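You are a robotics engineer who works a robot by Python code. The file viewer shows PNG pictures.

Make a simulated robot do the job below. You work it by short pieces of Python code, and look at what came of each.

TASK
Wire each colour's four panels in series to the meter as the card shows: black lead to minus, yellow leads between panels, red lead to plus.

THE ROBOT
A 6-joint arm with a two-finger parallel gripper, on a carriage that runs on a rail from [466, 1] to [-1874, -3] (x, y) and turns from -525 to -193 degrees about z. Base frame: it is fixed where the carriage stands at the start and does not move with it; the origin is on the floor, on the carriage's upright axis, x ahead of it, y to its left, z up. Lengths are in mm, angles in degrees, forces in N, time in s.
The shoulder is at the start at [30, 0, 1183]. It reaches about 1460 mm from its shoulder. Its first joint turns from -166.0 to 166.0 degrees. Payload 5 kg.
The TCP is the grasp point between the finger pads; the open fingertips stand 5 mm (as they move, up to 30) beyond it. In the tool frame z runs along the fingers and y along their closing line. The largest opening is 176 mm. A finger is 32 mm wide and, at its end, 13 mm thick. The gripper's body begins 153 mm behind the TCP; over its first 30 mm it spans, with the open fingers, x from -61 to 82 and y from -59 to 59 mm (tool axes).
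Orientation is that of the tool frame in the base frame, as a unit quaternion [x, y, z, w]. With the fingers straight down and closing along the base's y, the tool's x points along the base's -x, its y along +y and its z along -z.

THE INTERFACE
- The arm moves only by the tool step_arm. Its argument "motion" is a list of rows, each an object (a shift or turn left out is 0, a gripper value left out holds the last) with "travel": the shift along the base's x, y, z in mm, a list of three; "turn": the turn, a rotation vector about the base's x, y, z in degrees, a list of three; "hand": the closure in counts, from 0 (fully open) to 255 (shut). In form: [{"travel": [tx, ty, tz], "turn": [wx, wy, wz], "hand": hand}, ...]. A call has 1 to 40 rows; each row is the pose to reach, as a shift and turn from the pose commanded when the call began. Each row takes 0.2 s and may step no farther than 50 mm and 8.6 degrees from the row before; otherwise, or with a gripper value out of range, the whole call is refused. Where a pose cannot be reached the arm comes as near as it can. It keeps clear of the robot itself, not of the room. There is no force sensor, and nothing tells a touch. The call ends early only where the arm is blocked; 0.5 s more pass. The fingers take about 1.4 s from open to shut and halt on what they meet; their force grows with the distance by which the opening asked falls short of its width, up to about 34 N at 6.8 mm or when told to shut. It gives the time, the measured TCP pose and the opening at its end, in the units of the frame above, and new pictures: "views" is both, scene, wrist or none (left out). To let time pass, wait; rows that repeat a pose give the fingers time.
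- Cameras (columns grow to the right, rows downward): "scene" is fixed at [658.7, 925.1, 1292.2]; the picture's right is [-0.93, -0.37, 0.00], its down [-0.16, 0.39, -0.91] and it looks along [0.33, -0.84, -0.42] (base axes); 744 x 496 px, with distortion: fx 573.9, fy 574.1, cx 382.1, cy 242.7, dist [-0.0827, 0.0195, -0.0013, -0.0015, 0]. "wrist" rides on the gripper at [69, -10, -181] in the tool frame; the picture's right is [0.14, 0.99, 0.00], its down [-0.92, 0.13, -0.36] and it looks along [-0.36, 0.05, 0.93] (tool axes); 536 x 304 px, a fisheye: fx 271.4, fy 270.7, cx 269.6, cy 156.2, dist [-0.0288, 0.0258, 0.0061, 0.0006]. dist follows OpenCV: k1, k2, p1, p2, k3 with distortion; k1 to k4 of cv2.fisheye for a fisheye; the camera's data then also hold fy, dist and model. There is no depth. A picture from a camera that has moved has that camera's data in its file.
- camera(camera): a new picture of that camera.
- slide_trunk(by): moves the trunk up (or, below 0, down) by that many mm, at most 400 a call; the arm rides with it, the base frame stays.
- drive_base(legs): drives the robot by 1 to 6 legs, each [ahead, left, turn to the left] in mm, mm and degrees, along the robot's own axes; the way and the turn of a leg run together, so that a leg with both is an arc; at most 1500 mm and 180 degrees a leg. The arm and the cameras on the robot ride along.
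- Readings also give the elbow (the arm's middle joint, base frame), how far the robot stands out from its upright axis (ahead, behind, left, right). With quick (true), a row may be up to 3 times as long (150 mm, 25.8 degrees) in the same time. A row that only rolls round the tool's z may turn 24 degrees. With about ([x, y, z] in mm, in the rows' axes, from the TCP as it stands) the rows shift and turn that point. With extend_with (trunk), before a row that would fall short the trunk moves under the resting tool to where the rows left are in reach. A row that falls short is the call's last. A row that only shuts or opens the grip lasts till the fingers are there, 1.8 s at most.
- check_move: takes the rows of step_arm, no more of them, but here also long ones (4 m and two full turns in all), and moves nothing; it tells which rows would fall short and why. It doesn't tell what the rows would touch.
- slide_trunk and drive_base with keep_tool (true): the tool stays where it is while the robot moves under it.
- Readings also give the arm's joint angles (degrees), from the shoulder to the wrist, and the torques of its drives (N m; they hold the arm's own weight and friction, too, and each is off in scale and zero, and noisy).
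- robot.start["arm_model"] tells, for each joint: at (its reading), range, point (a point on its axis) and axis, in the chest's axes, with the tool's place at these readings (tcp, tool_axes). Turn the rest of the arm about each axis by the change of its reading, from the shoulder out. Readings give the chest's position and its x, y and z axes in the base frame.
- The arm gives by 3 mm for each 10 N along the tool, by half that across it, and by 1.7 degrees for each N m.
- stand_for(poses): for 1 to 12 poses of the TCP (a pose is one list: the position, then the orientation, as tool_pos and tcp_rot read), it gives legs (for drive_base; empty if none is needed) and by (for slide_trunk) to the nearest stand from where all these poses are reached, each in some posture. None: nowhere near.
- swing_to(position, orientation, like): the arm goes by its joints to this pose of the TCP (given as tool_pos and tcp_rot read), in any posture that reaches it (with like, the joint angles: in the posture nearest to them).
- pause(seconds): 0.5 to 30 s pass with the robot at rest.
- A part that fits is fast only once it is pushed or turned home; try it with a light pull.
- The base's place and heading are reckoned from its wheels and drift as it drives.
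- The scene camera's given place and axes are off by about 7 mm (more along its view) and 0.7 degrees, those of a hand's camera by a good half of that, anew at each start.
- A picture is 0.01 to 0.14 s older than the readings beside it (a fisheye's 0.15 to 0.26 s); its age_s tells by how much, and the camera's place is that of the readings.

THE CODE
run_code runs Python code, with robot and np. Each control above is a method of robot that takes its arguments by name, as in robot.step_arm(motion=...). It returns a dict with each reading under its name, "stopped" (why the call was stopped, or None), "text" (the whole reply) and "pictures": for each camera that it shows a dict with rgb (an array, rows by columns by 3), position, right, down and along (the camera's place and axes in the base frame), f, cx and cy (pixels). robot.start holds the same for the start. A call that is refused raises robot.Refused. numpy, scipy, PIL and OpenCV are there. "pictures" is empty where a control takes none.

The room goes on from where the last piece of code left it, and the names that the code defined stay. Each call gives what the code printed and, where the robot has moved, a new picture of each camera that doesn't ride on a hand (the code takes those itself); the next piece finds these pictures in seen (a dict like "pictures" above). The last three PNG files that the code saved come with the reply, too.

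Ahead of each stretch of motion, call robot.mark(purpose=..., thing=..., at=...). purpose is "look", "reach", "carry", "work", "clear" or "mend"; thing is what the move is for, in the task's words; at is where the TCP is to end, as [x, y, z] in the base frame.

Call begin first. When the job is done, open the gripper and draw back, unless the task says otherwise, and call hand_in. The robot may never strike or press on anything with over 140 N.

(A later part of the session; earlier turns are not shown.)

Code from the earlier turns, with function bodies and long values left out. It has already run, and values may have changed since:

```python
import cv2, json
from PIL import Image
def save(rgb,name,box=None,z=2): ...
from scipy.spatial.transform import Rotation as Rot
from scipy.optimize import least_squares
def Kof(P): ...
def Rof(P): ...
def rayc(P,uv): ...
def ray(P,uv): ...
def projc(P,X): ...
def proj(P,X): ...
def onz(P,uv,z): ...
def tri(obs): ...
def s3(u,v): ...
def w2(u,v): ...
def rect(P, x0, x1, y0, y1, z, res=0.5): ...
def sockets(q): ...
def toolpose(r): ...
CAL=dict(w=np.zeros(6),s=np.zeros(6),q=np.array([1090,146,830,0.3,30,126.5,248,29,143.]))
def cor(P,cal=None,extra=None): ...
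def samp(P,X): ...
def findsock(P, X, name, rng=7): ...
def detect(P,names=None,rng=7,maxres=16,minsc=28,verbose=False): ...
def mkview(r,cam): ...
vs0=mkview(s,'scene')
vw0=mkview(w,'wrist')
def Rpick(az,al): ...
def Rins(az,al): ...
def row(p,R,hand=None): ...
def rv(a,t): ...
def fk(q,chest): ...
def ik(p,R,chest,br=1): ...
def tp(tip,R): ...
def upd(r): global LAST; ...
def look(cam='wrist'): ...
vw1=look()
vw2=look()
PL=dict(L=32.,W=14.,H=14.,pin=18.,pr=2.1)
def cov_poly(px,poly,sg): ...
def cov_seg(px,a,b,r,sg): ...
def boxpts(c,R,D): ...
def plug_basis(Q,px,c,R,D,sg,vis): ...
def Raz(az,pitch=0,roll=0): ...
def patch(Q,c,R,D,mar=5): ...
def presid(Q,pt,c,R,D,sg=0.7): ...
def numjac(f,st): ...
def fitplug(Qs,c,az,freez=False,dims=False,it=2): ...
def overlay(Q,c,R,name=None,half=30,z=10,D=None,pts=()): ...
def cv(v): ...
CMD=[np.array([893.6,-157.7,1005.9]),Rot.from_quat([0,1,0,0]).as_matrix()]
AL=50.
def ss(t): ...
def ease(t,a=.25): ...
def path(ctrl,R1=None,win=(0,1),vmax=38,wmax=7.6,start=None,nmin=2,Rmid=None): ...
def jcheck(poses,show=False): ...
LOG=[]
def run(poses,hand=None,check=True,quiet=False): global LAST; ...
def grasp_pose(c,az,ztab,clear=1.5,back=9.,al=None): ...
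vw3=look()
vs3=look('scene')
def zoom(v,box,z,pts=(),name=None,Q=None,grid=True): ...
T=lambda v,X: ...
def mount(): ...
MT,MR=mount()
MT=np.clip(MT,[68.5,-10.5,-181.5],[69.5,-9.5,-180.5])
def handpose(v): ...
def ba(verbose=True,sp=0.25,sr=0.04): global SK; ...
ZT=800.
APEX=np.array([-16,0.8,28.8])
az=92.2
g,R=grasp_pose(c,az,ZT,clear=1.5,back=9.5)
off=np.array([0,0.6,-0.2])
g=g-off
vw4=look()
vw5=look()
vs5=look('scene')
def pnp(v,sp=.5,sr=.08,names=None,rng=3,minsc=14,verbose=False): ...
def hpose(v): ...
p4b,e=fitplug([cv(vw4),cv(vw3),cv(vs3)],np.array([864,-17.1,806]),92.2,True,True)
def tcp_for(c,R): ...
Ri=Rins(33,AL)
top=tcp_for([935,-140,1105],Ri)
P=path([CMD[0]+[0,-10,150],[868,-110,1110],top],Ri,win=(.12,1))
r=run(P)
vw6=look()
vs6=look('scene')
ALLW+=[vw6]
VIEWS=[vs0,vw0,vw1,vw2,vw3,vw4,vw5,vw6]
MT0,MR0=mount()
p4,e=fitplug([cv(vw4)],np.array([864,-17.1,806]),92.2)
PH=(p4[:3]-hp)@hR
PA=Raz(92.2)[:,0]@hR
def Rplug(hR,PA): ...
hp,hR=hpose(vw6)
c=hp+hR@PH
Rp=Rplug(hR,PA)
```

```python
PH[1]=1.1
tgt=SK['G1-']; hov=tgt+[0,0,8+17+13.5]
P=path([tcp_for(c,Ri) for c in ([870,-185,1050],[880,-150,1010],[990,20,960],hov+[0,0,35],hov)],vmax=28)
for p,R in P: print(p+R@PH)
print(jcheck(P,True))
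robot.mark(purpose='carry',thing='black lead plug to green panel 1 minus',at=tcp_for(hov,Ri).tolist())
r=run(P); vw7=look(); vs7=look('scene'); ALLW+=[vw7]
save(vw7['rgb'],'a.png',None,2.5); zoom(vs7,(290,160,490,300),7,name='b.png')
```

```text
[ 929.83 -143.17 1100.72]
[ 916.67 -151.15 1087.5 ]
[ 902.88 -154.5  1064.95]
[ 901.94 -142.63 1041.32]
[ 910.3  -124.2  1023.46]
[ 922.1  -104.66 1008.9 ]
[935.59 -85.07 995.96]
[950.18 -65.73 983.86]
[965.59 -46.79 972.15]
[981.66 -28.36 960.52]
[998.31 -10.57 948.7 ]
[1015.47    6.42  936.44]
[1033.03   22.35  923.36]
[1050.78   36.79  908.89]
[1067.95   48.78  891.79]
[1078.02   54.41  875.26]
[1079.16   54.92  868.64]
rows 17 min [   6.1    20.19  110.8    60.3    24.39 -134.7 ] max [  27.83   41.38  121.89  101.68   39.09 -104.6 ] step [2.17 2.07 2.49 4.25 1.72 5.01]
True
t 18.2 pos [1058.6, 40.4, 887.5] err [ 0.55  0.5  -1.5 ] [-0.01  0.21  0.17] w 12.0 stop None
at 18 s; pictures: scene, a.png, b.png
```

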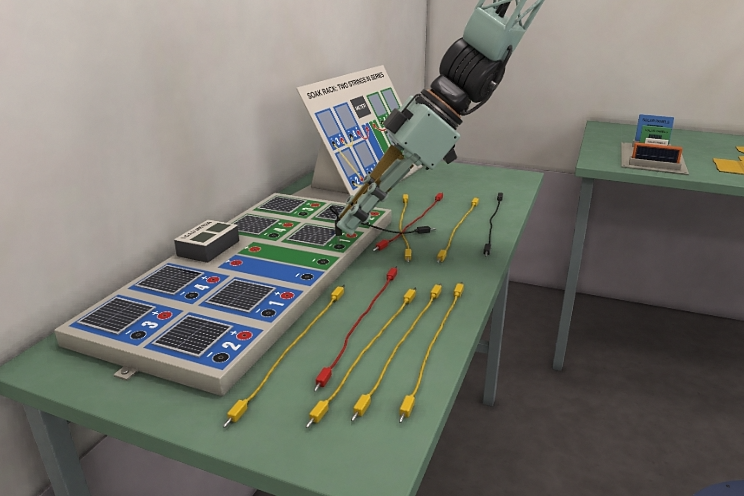

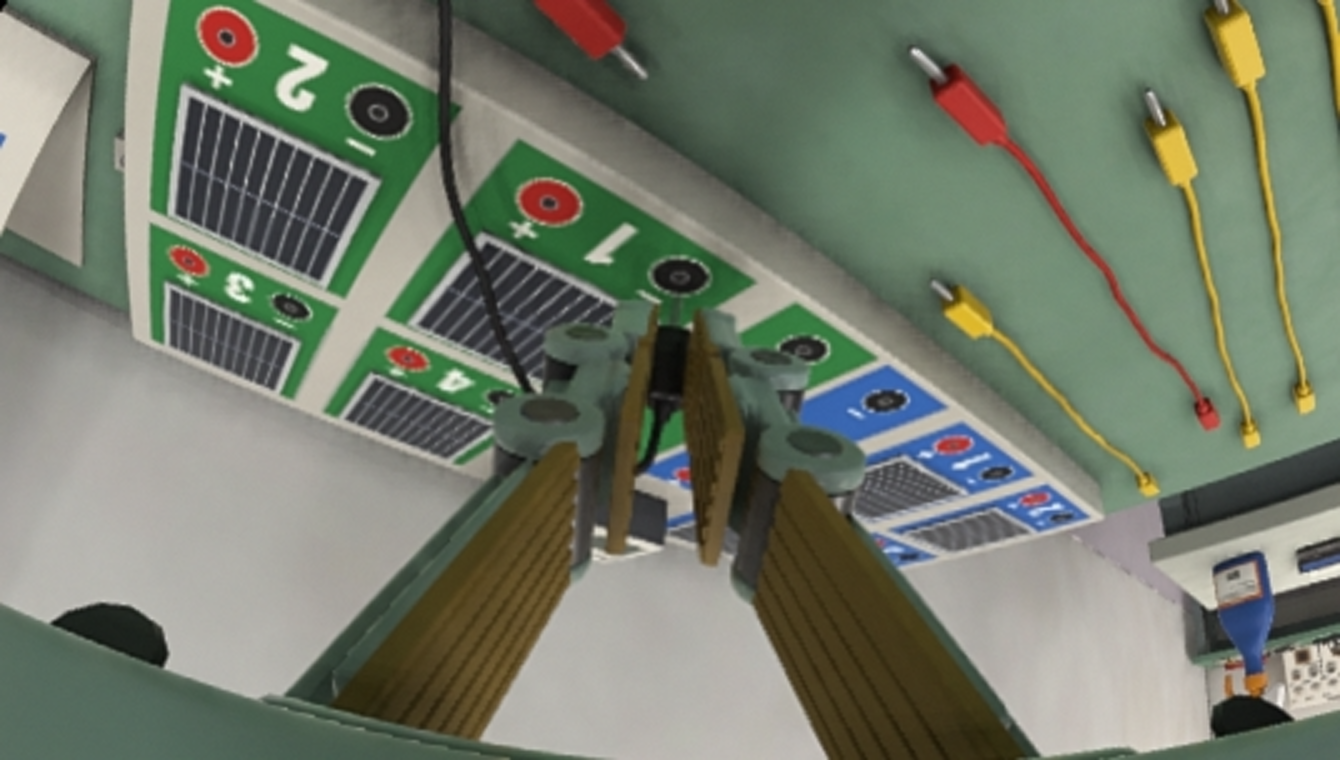

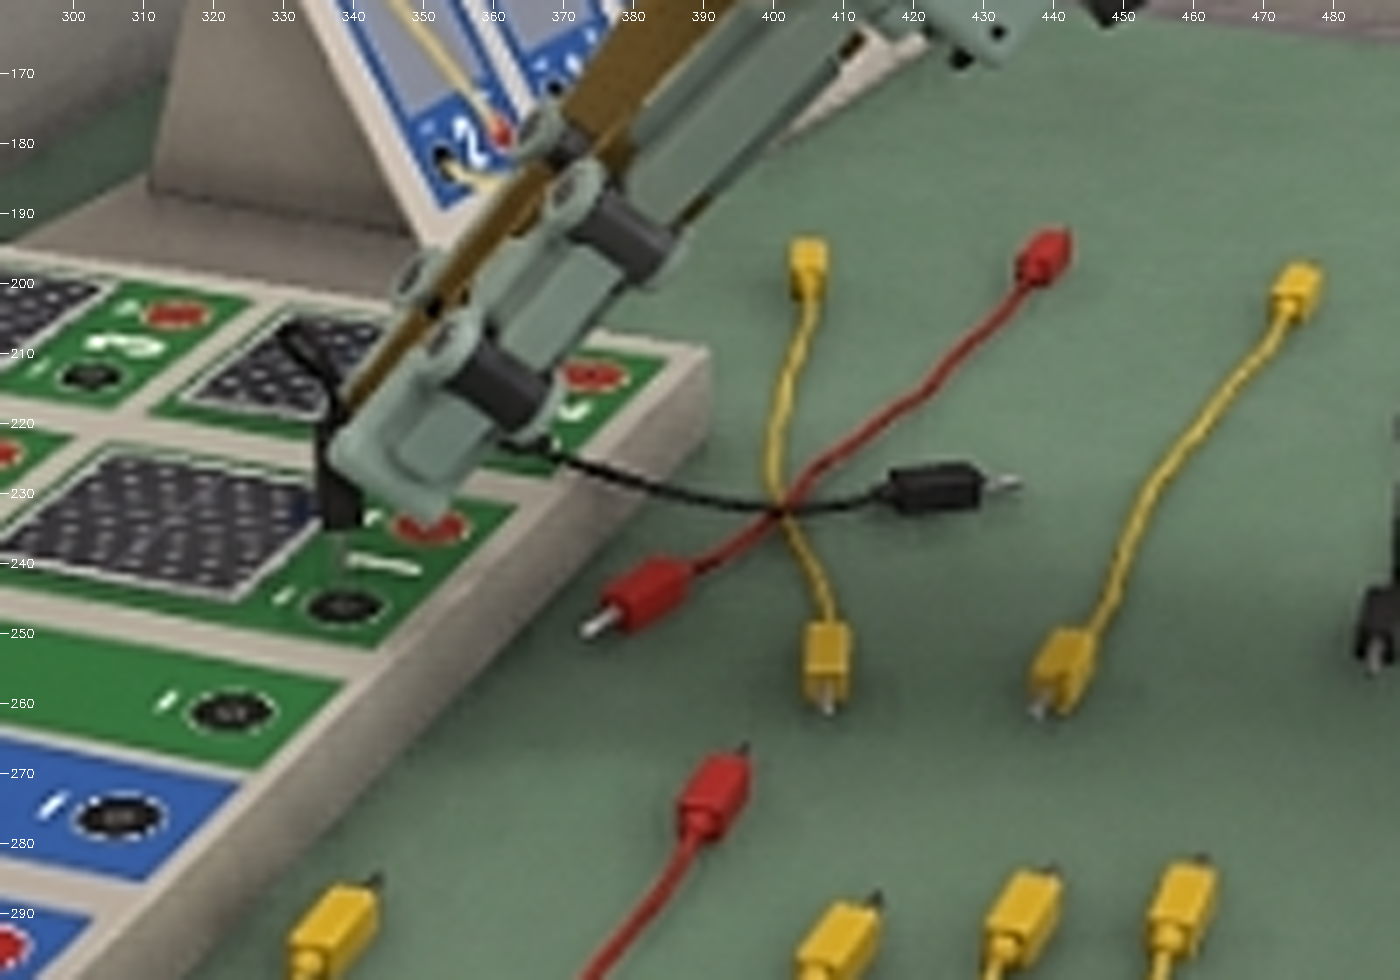

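```python
pnp(vw7,verbose=True); print(list(vw7['obs']))
VIEWS.append(vw7); ba(sp=.5,sr=.1)
p4,e=fitplug([cv(vw4)],np.array([864,-17.1,806]),92.2); hp,hR=hpose(vw5); PH=(p4[:3]-hp)@hR; PA=Raz(92.2)[:,0]@hR
PH[1]=((onz(cv(vw5),(269.3,124.4),806)-hp)@hR)[1]; print(PH,PA)
hp,hR=hpose(vw7); print('hand-cmd',hp-CMD[0],np.degrees(Rot.from_matrix(hR@CMD[1].T).as_rotvec()))
c=hp+hR@PH; Rp=Rplug(hR,PA); tip=c+Rp[:,0]*30.5; print('tip-sock',tip-SK['G1-'],Rp[:,0])
Image.fromarray(np.hstack([overlay(cv(vs7),c,Rp,half=22,z=18,pts=[SK['G1-']]),overlay(cv(vw7),c,Rp,half=44,z=9,pts=[SK['G1-']])])).save('a.png')
Image.fromarray(np.hstack([zoom(vs7,(325,215,355,255),22),zoom(vw7,(250,96,290,140),20)])).save('b.png')
```

```text
pnp 12 [ 0.12  1.57  0.53  0.01  0.07 -0.05] rms 0.1
['B2-', 'B2+', 'B1-', 'B1+', 'BM-', 'G1-', 'G1+', 'G2-', 'G2+', 'G4+', 'G3-', 'G3+']
w [0.43 1.76 1.76 0.   0.47 0.22] [0.35 0.28 0.67 0.05 0.04 0.06]
s [-0.7   9.05  4.78  0.08  0.61  0.03] [1.66 0.89 1.72 0.03 0.08 0.04]
q [1079.02  151.83  829.67    0.05   29.96  125.06  245.08   27.97  139.97] [0.55 0.65 0.65 0.07 0.07 0.19 0.37 0.05 0.25]
t [ 3.97 29.06 15.62 -0.07  0.73] [0.62 0.77 0.18 0.3  0.37]
rms px [(14, 0.05), (12, 0.08), (11, 0.05), (17, 0.04), (10, 0.05), (11, 0.06), (15, 0.07), (12, 0.07)] ex rms [0.29 0.45 0.48 0.05 0.04 0.08]
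[-6.84  1.24 32.05] [0.64 0.   0.77]
hand-cmd [ 0.43 -0.79 -0.06] [-0.1   0.    0.16]
tip-sock [ 0.38 -0.41  8.58] [ 0.  0. -1.]
at 18 s; pictures: a.png, b.png
```

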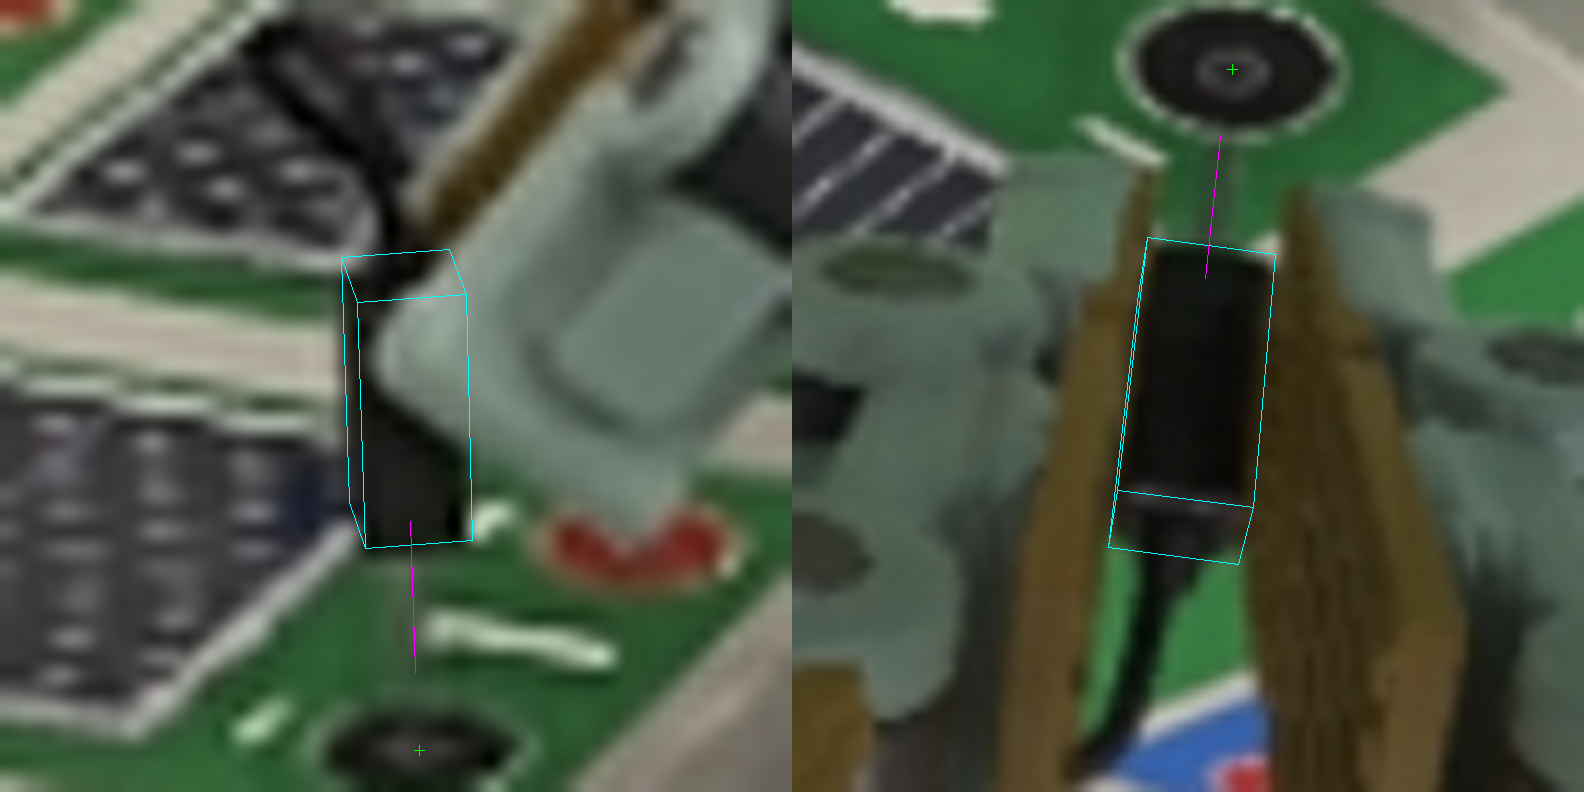

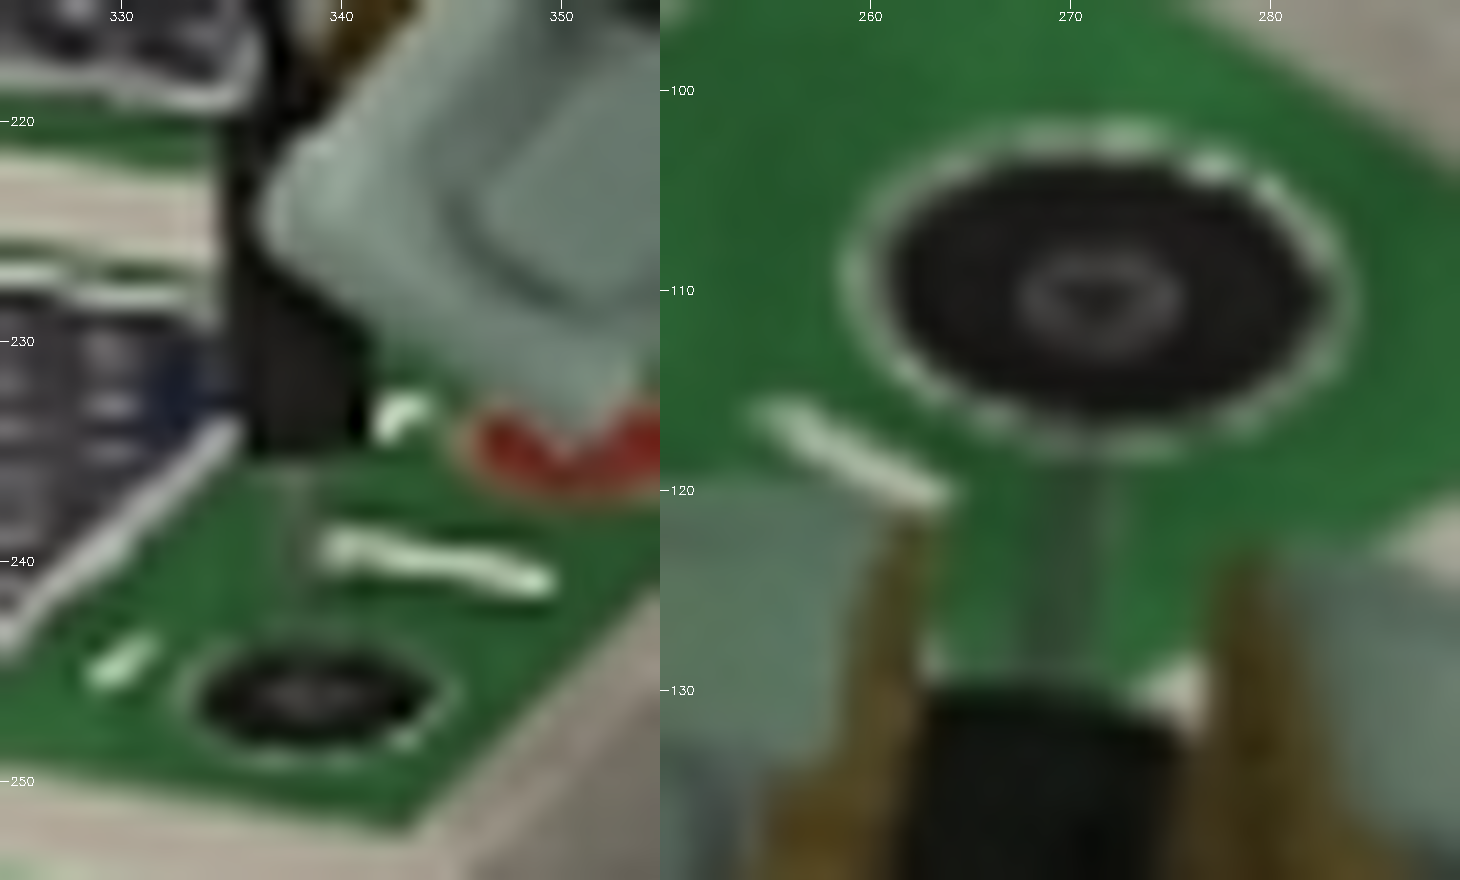

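```python
vd=PH-MT; vd/=np.linalg.norm(vd); PH=PH+vd*0.7
tip=hp+hR@(PH+PA*30.5); d=SK['G1-']-tip; print(d)
p0=CMD[0]+[d[0],d[1],0]; seat=p0+[0,0,d[2]-17]
robot.mark(purpose='work',thing='black lead plug into green panel 1 minus',at=seat.tolist())
r=run([(p0+[0,0,z],Ri) for z in (-3,-7,-11,-15,-18)])
vw8=look(); vs8=look('scene'); pnp(vw8,verbose=True); hp,hR=hpose(vw8); print('hand-cmd',hp-CMD[0],'tip',hp+hR@(PH+PA*30.5)-SK['G1-'],r['joint torques'],LOG[-2][2]['joint torques'])
Image.fromarray(np.hstack([zoom(vs8,(322,218,362,258),20),zoom(vw8,(240,106,300,176),12)[:800]])).save('b.png')
```

```text
[-0.86  0.06 -8.22]
t 19.7 pos [1058.7, 39.6, 870.3] err [ 1.51 -0.36 -0.7 ] [-0.02  0.1   0.26] w 12.0 stop None
pnp 11 [-0.51 -0.01 -1.14 -0.02 -0.18  0.09] rms 0.09
hand-cmd [ 0.18 -1.13  0.83] tip [-0.16 -0.3  -8.83] [-0.86, -76.6, -2.67, -13.6, 0.45, 0.99, 0.17] [-0.89, -80.07, -1.92, -15.48, 0.47, 1.72, 0.29]
at 20 s; pictures: scene, b.png
```

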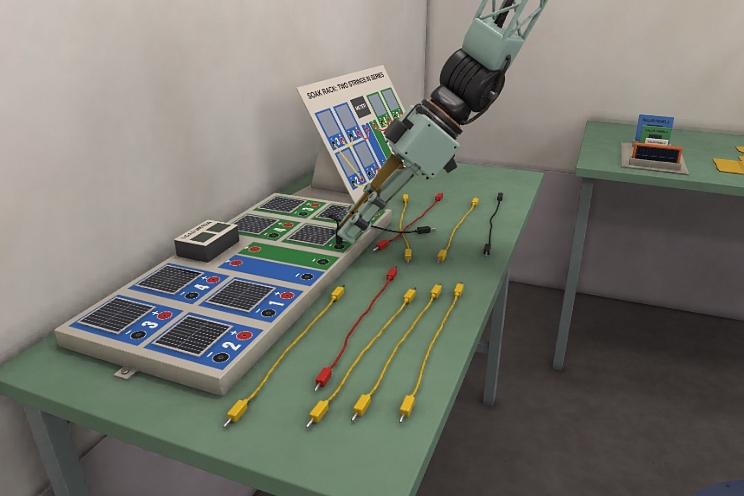

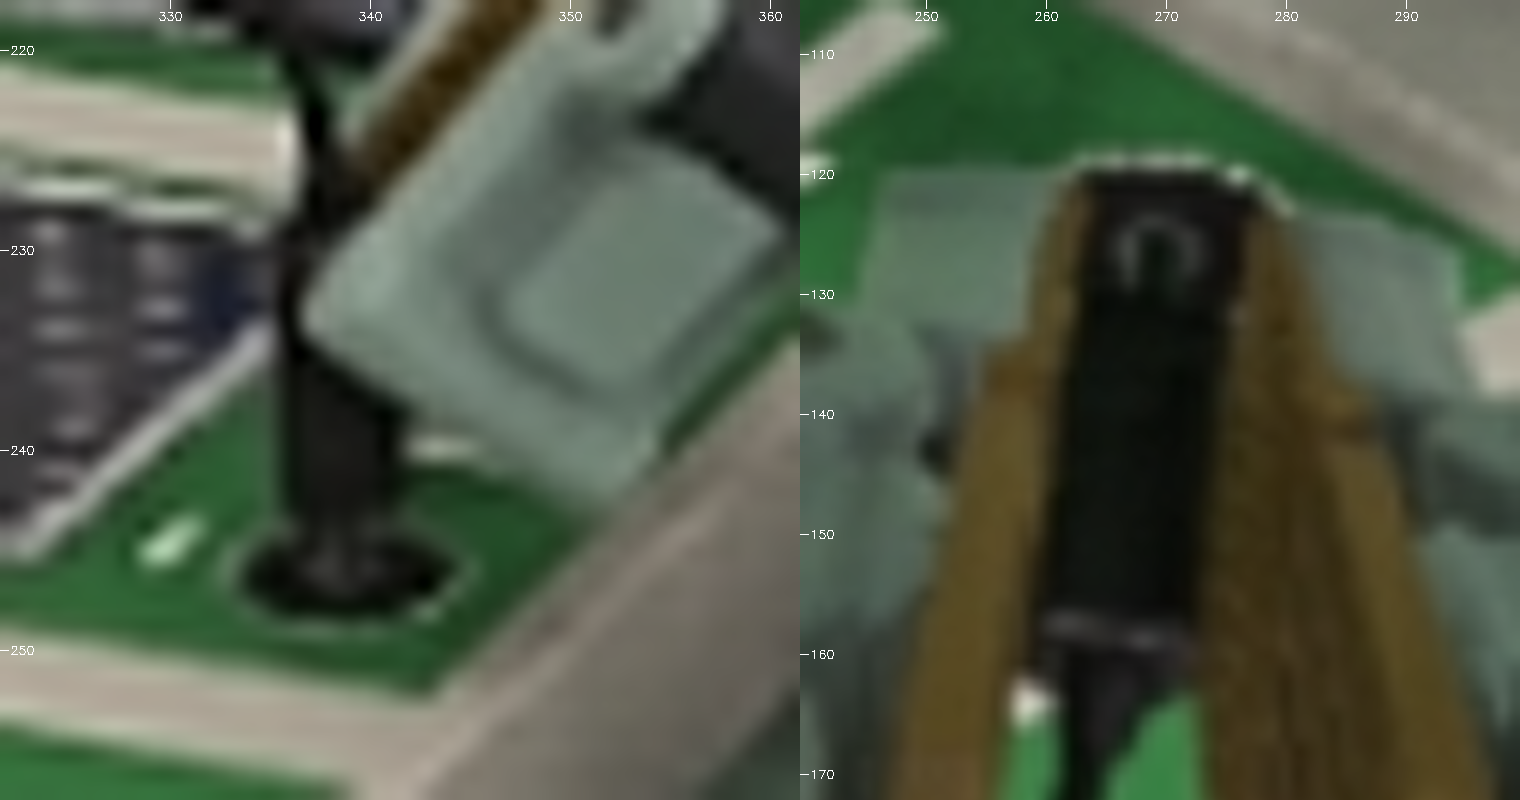

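```python
h=Raz(33)[:,0]
r=run([(p0+[0,0,z]+h*k,Ri) for z,k in ((-22,.1),(-26,.3),(-29,.7))])
vw9=look(); vs9=look('scene'); pnp(vw9,verbose=True); hp,hR=hpose(vw9); print('hand-cmd',hp-CMD[0],np.degrees(Rot.from_matrix(hR@CMD[1].T).as_rotvec()),'tip',hp+hR@(PH+PA*30.5)-SK['G1-'],r['joint torques'])
Image.fromarray(np.hstack([zoom(vs9,(322,218,362,258),20),zoom(vw9,(240,106,300,176),12)[:800]])).save('b.png')
```

```text
t 20.7 pos [1058.2, 40.6, 864.2] err [0.43 0.26 4.2 ] [-0.09 -0.3   0.08] w 12.0 stop None
pnp 11 [-0.06  1.65 -1.61 -0.02 -0.08  0.  ] rms 0.08
hand-cmd [-0.72 -1.43  5.21] [ 0.05 -0.42  0.08] tip [ -0.16  -0.15 -15.31] [-2.6, -68.28, -2.55, -9.2, 0.14, 0.38, 0.29]
at 21 s; pictures: scene, b.png
```

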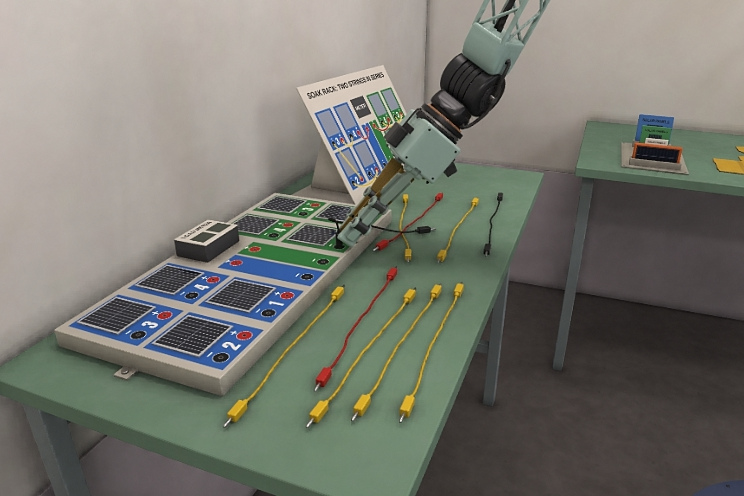

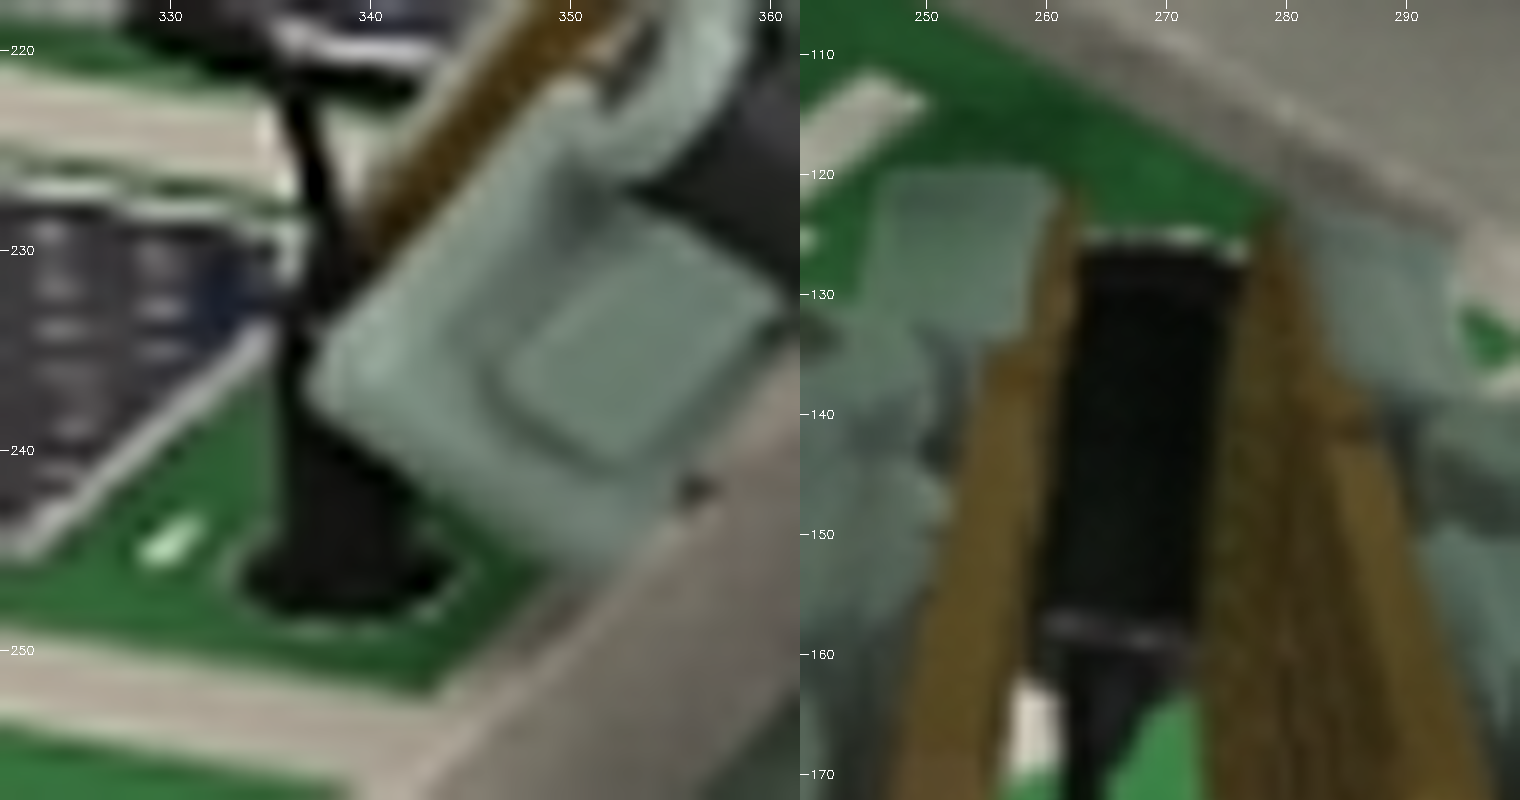

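```python
r=run([(p0+[0,0,z]+h*k,Ri) for z,k in ((-30.5,1.1),(-32,1.5))])
vw10=look(); vs10=look('scene'); pnp(vw10,sp=1,verbose=True); hp,hR=hpose(vw10); print('hand-cmd',hp-CMD[0],np.degrees(Rot.from_matrix(hR@CMD[1].T).as_rotvec()),'tip',hp+hR@(PH+PA*30.5)-SK['G1-'],r['joint torques'])
Image.fromarray(np.hstack([zoom(vs10,(322,218,362,258),20),zoom(vw10,(240,106,300,176),12)[:800]])).save('b.png')
```

```text
t 21.1 pos [1058.2, 40.6, 864.1] err [-0.25 -0.17  7.1 ] [ 0.09 -0.51  0.13] w 12.0 stop None
pnp 10 [ 0.24  1.24 -0.88  0.08 -0.07  0.1 ] rms 0.09
hand-cmd [-1.29 -1.72  7.18] [ 0.07 -0.41  0.18] tip [ -0.1    0.05 -16.33] [-0.6, -64.58, -2.13, -8.78, -0.3, -0.84, 0.75]
at 21 s; pictures: scene, b.png
```

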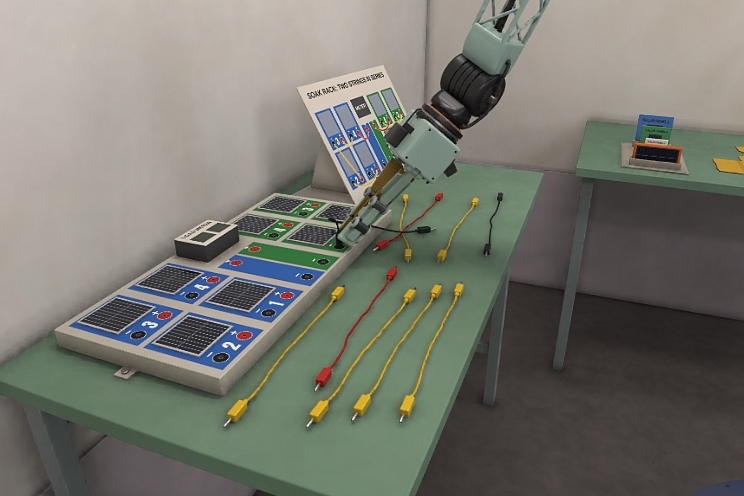

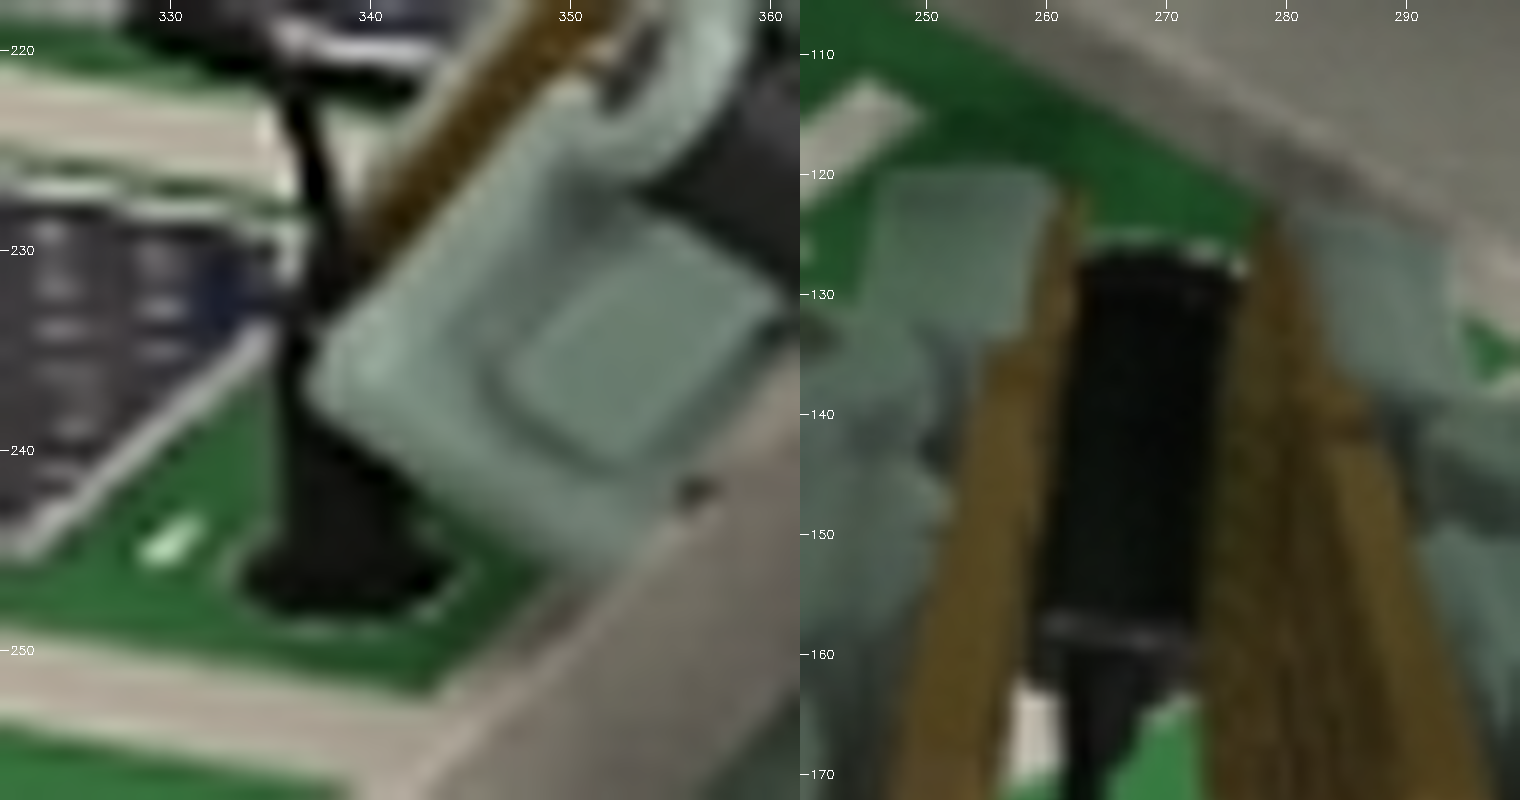

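```python
r=run([(p0+[0,0,z]+h*k,Ri) for z,k in ((-26,.2),(-22.5,-.4))])
vw11=look(); vs11=look('scene'); pnp(vw11,sp=1,verbose=True); hp,hR=hpose(vw11); print('hand-cmd',hp-CMD[0],np.degrees(Rot.from_matrix(hR@CMD[1].T).as_rotvec()),'tip',hp+hR@(PH+PA*30.5)-SK['G1-'],r['joint torques'])
Image.fromarray(np.hstack([zoom(vs11,(322,218,362,258),20),zoom(vw11,(240,106,300,176),12)[:800]])).save('b.png')
def shift(a,b,box):
    A=cv2.cvtColor(a['rgb'],cv2.COLOR_RGB2GRAY).astype(np.float32)[box[1]:box[3],box[0]:box[2]];B=cv2.cvtColor(b['rgb'],cv2.COLOR_RGB2GRAY).astype(np.float32)[box[1]:box[3],box[0]:box[2]]
    M=np.eye(2,3,dtype=np.float32); _,M=cv2.findTransformECC(A,B,M,cv2.MOTION_TRANSLATION,(3,100,1e-6),None,1); return M[:,2]
for v in (vw8,vw10,vw11): print('vs first press',shift(vw9,v,(205,85,265,118)))
for v in (vs8,vs10,vs11): print('scene',shift(vs9,v,(345,222,366,236)))
```

```text
t 21.7 pos [1058.4, 40.9, 864.3] err [ 1.55  1.16 -2.2 ] [-0.01 -0.16  0.13] w 12.0 stop None
pnp 10 [ 0.44 -0.69  0.12 -0.24  0.01  0.09] rms 0.09
hand-cmd [ 0.45 -0.45 -2.17] [ 0.01 -0.17  0.2 ] tip [ -0.17   0.24 -16.29] [1.12, -82.52, -2.89, -13.33, 1.02, 1.84, -0.4]
vs first press [ 1.75 -6.26]
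vs first press [-0.33  0.8 ]
vs first press [-0.43  0.66]
scene [ 0.   -3.66]
scene [0.07 0.06]
scene [-0.13  0.01]
at 22 s; pictures: scene, b.png
```

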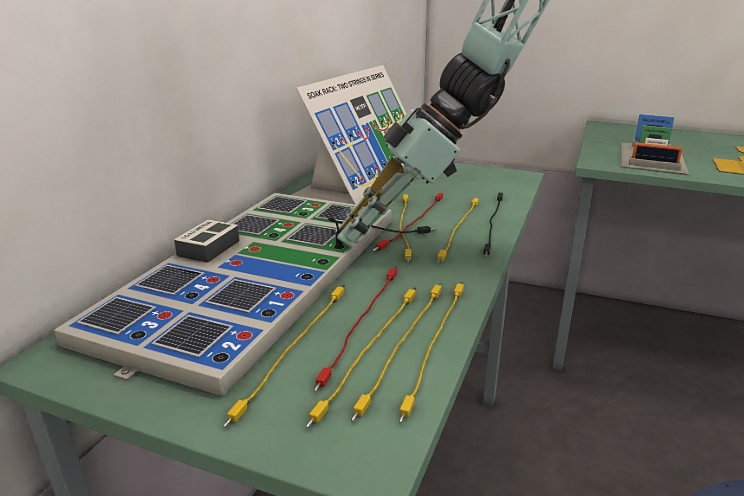

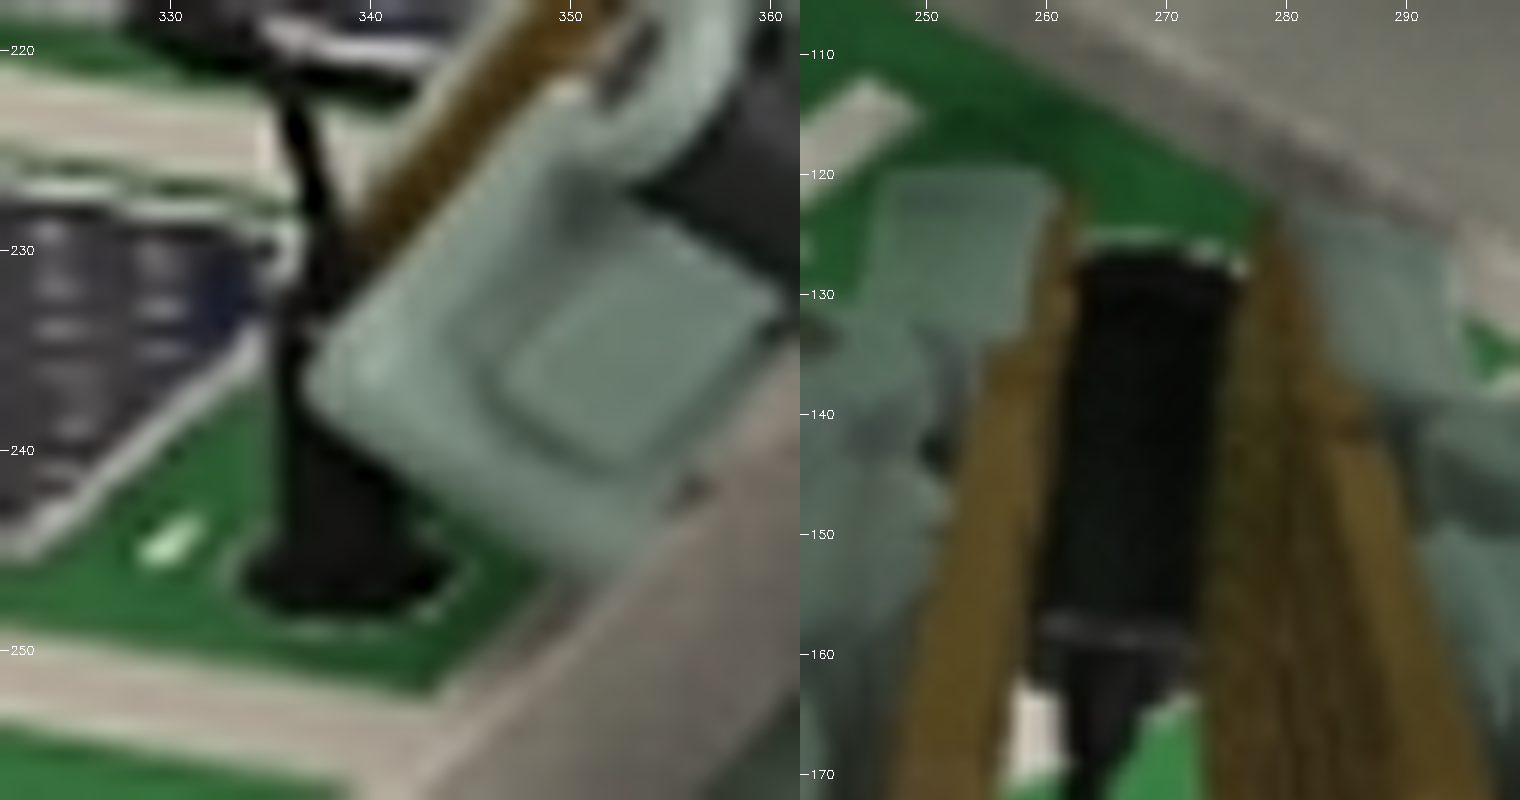

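```python
PL.update(L=27.,W=12.,H=11.,pin=16.)
X=onz(cv(vs11),(423.2,229.6),806); t=onz(cv(vs11),(434,228.5),806); az=np.degrees(np.arctan2(*(t-X)[[1,0]])); print(X,az)
p,e=fitplug([cv(vs11)],X,az); print(p,e)
def hover_pose(c,az,zt=800.,up=32,bk=12):
    g,R=grasp_pose(c,az,zt,clear=1.5,back=9.5); return g+[0,0,up]-Raz(az)[:,0]*bk,R,g
OPEN=210
def release(neutral):
    run([(neutral,CMD[1]),(neutral,CMD[1])],[255,OPEN],quiet=True)
neutral=p0+[0,0,-24.6]
pre,R,g=hover_pose(p[:3],p[3])
zt=Ri[:,2]
P=path([neutral-zt*70,neutral-zt*90+[0,-20,40],pre+[0,0,90],pre],R,win=(.15,.92),start=(neutral,Ri)); print(jcheck(P,True))
for q,Rq in P: print(q+Rq@APEX,end=';')
robot.mark(purpose='clear',thing='black lead plug in green panel 1 minus',at=(neutral-zt*50).tolist())
release(neutral)
robot.mark(purpose='reach',thing='black lead, second plug',at=g.tolist())
r=run(P); vw=look(); vs=look('scene'); ALLW.append(vw); pnp(vw,verbose=True)
p2,e=fitplug([cv(vw)],p[:3],p[3]); print(p2,e)
save(vw['rgb'],'a.png',None,2.5); Image.fromarray(np.hstack([overlay(cv(vw),p2[:3],Raz(p2[3]),half=36,z=10),overlay(cv(vs),p2[:3],Raz(p2[3]),half=36,z=10)])).save('b.png')
```

```text
[ 972.08 -129.18  806.  ] -144.33534387398856
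[ 971.61 -129.36  806.   -137.04   27.     12.     11.     16.  ] 11.991281327593738
rows 17 min [  -4.04   36.86   58.39  -29.24   21.24 -139.8 ] max [  7.45  65.85 113.08 106.2   98.89 -30.95] step [ 1.27  4.33  4.75 29.42  8.26 29.08]
True
[1077.88   54.22  859.5 ];[1065.19   43.64  880.45];[1052.21   28.03  900.08];[1045.66   18.51  905.47];[1039.96    9.4   908.58];[1034.31   -0.55  910.81];[1028.72  -11.25  912.08];[1023.19  -22.58  912.33];[1017.74  -34.4   911.47];[1012.42  -46.51  909.44];[1007.24  -58.7   906.19];[1002.27  -70.72  901.64];[997.53 -82.3  895.74];[993.02 -93.6  887.87];[ 988.37 -108.29  868.22];[ 987.39 -114.34  842.39];[ 987.34 -114.71  833.5 ];t 26.7 pos [996.8, -106.6, 864.4] err [0.3  0.67 0.13] [-0.04 -0.08 -0.09] w 30.6 stop None
pnp 1 [-0.66 -0.42  0.08  0.03 -0.04  0.03] rms 0.03
[ 972.22 -128.36  806.   -132.42   27.     12.     11.     16.  ] 9.650713073757235
at 27 s; pictures: scene, a.png, b.png
```

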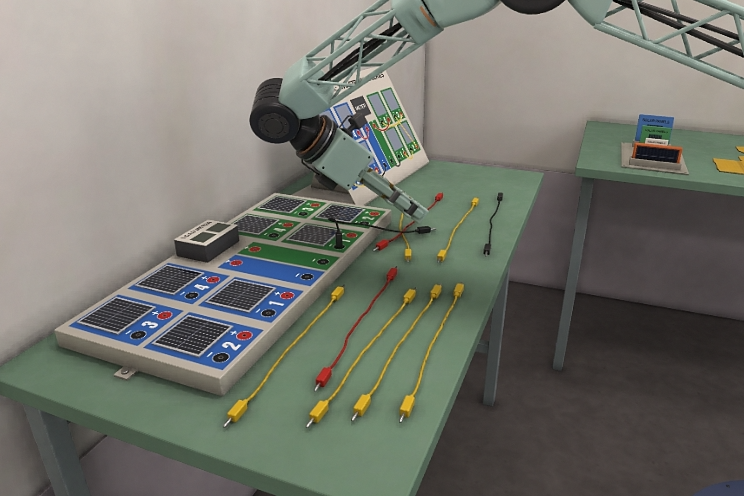

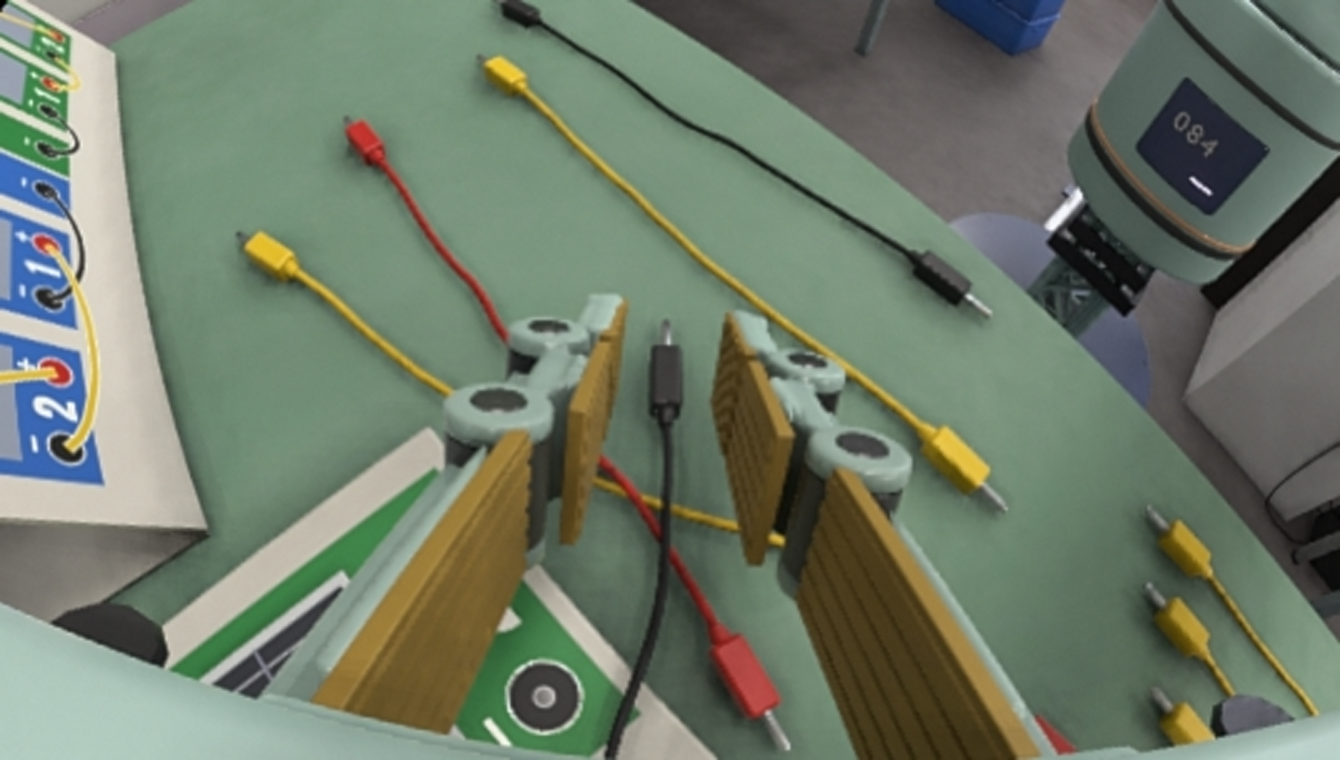

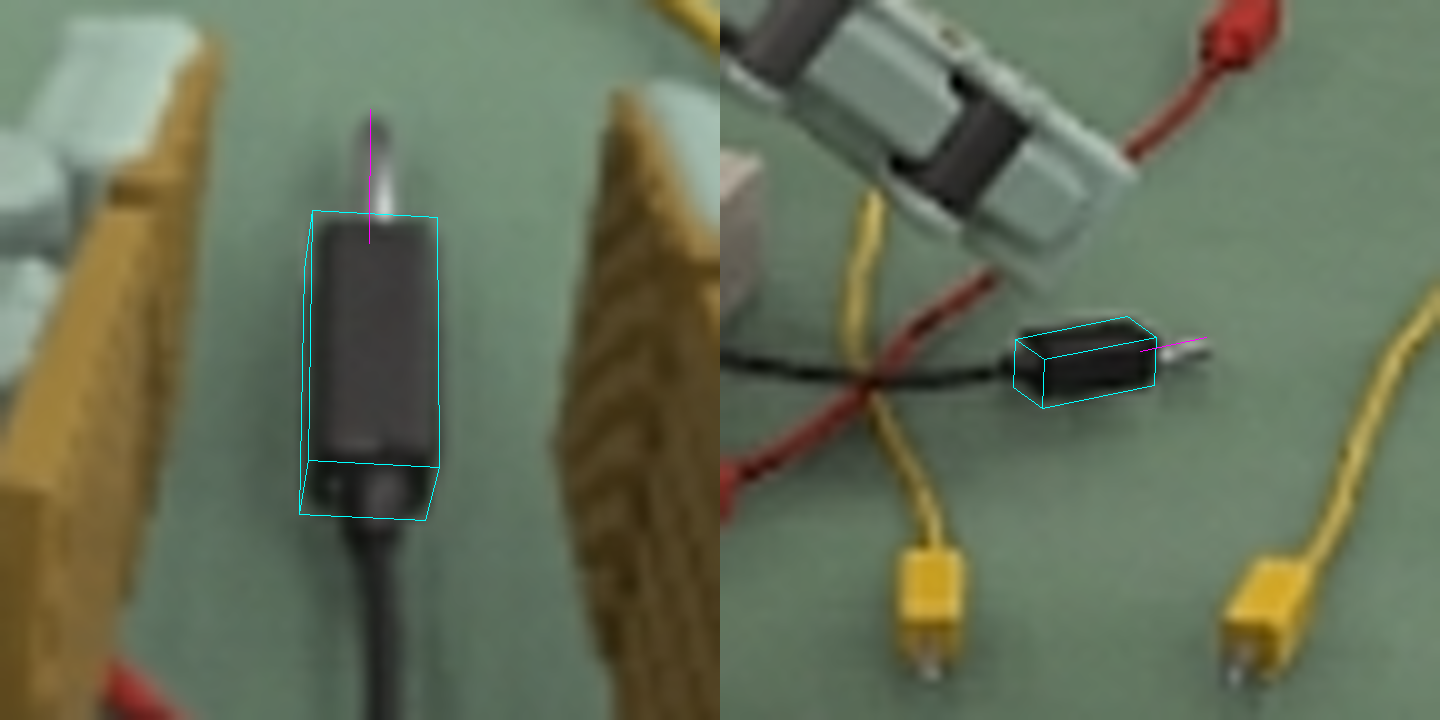

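```python
def lowest(c,R): 
    a=R[:,0]; return min(boxpts(c,R,dict(L=26.5,W=11.6,H=12.))[:,2].min(),(c+a*29.)[2]-1.8)
def fit6(Qs,c,az,zt=800.,pitch=0,roll=0,it=2,sz=.4,wts=None):
    p=np.r_[c,az,pitch,roll].astype(float); wts=wts or [1]*len(Qs)
    for _ in range(it):
        pts=[patch(Q,p[:3],Raz(*p[3:]),PL,mar=4) for Q in Qs]
        def f(v):
            R=Raz(*v[3:]); res=np.concatenate([w*presid(Q,pt,v[:3],R,PL) for Q,pt,w in zip(Qs,pts,wts)])
            res=np.sign(res)*np.sqrt(2*144*(np.sqrt(1+res**2/144)-1))
            return np.r_[res,(lowest(v[:3],R)-zt)/sz*35,v[4]/10*35,v[5]/12*35]
        r=least_squares(f,p,jac=numjac(f,np.array([.1,.1,.1,.3,.3,.5])),max_nfev=25); p=r.x
    return p,float(np.sqrt(np.mean(r.fun**2)))
p6,e=fit6([cv(vw),cv(vs)],p2[:3]+[0,0,1.5],p2[3],pitch=5); print(p6,e,lowest(p6[:3],Raz(*p6[3:])))
print('check on flat plug',fit6([cv(vw3),cv(vs3)],[864,-17,806.5],92,pitch=2))
Image.fromarray(np.hstack([overlay(cv(vw),p6[:3],Raz(*p6[3:]),half=30,z=12),overlay(cv(vs),p6[:3],Raz(*p6[3:]),half=18,z=20)])).save('b.png')
```

```text
[ 972.15 -128.3   806.32 -132.6     3.74    0.12] 8.123470183149669 799.4590582677242
check on flat plug (array([863.35, -17.7 , 805.73,  91.53,   1.14,  -0.41]), 7.707986902334129)
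at 27 s; pictures: b.png
```

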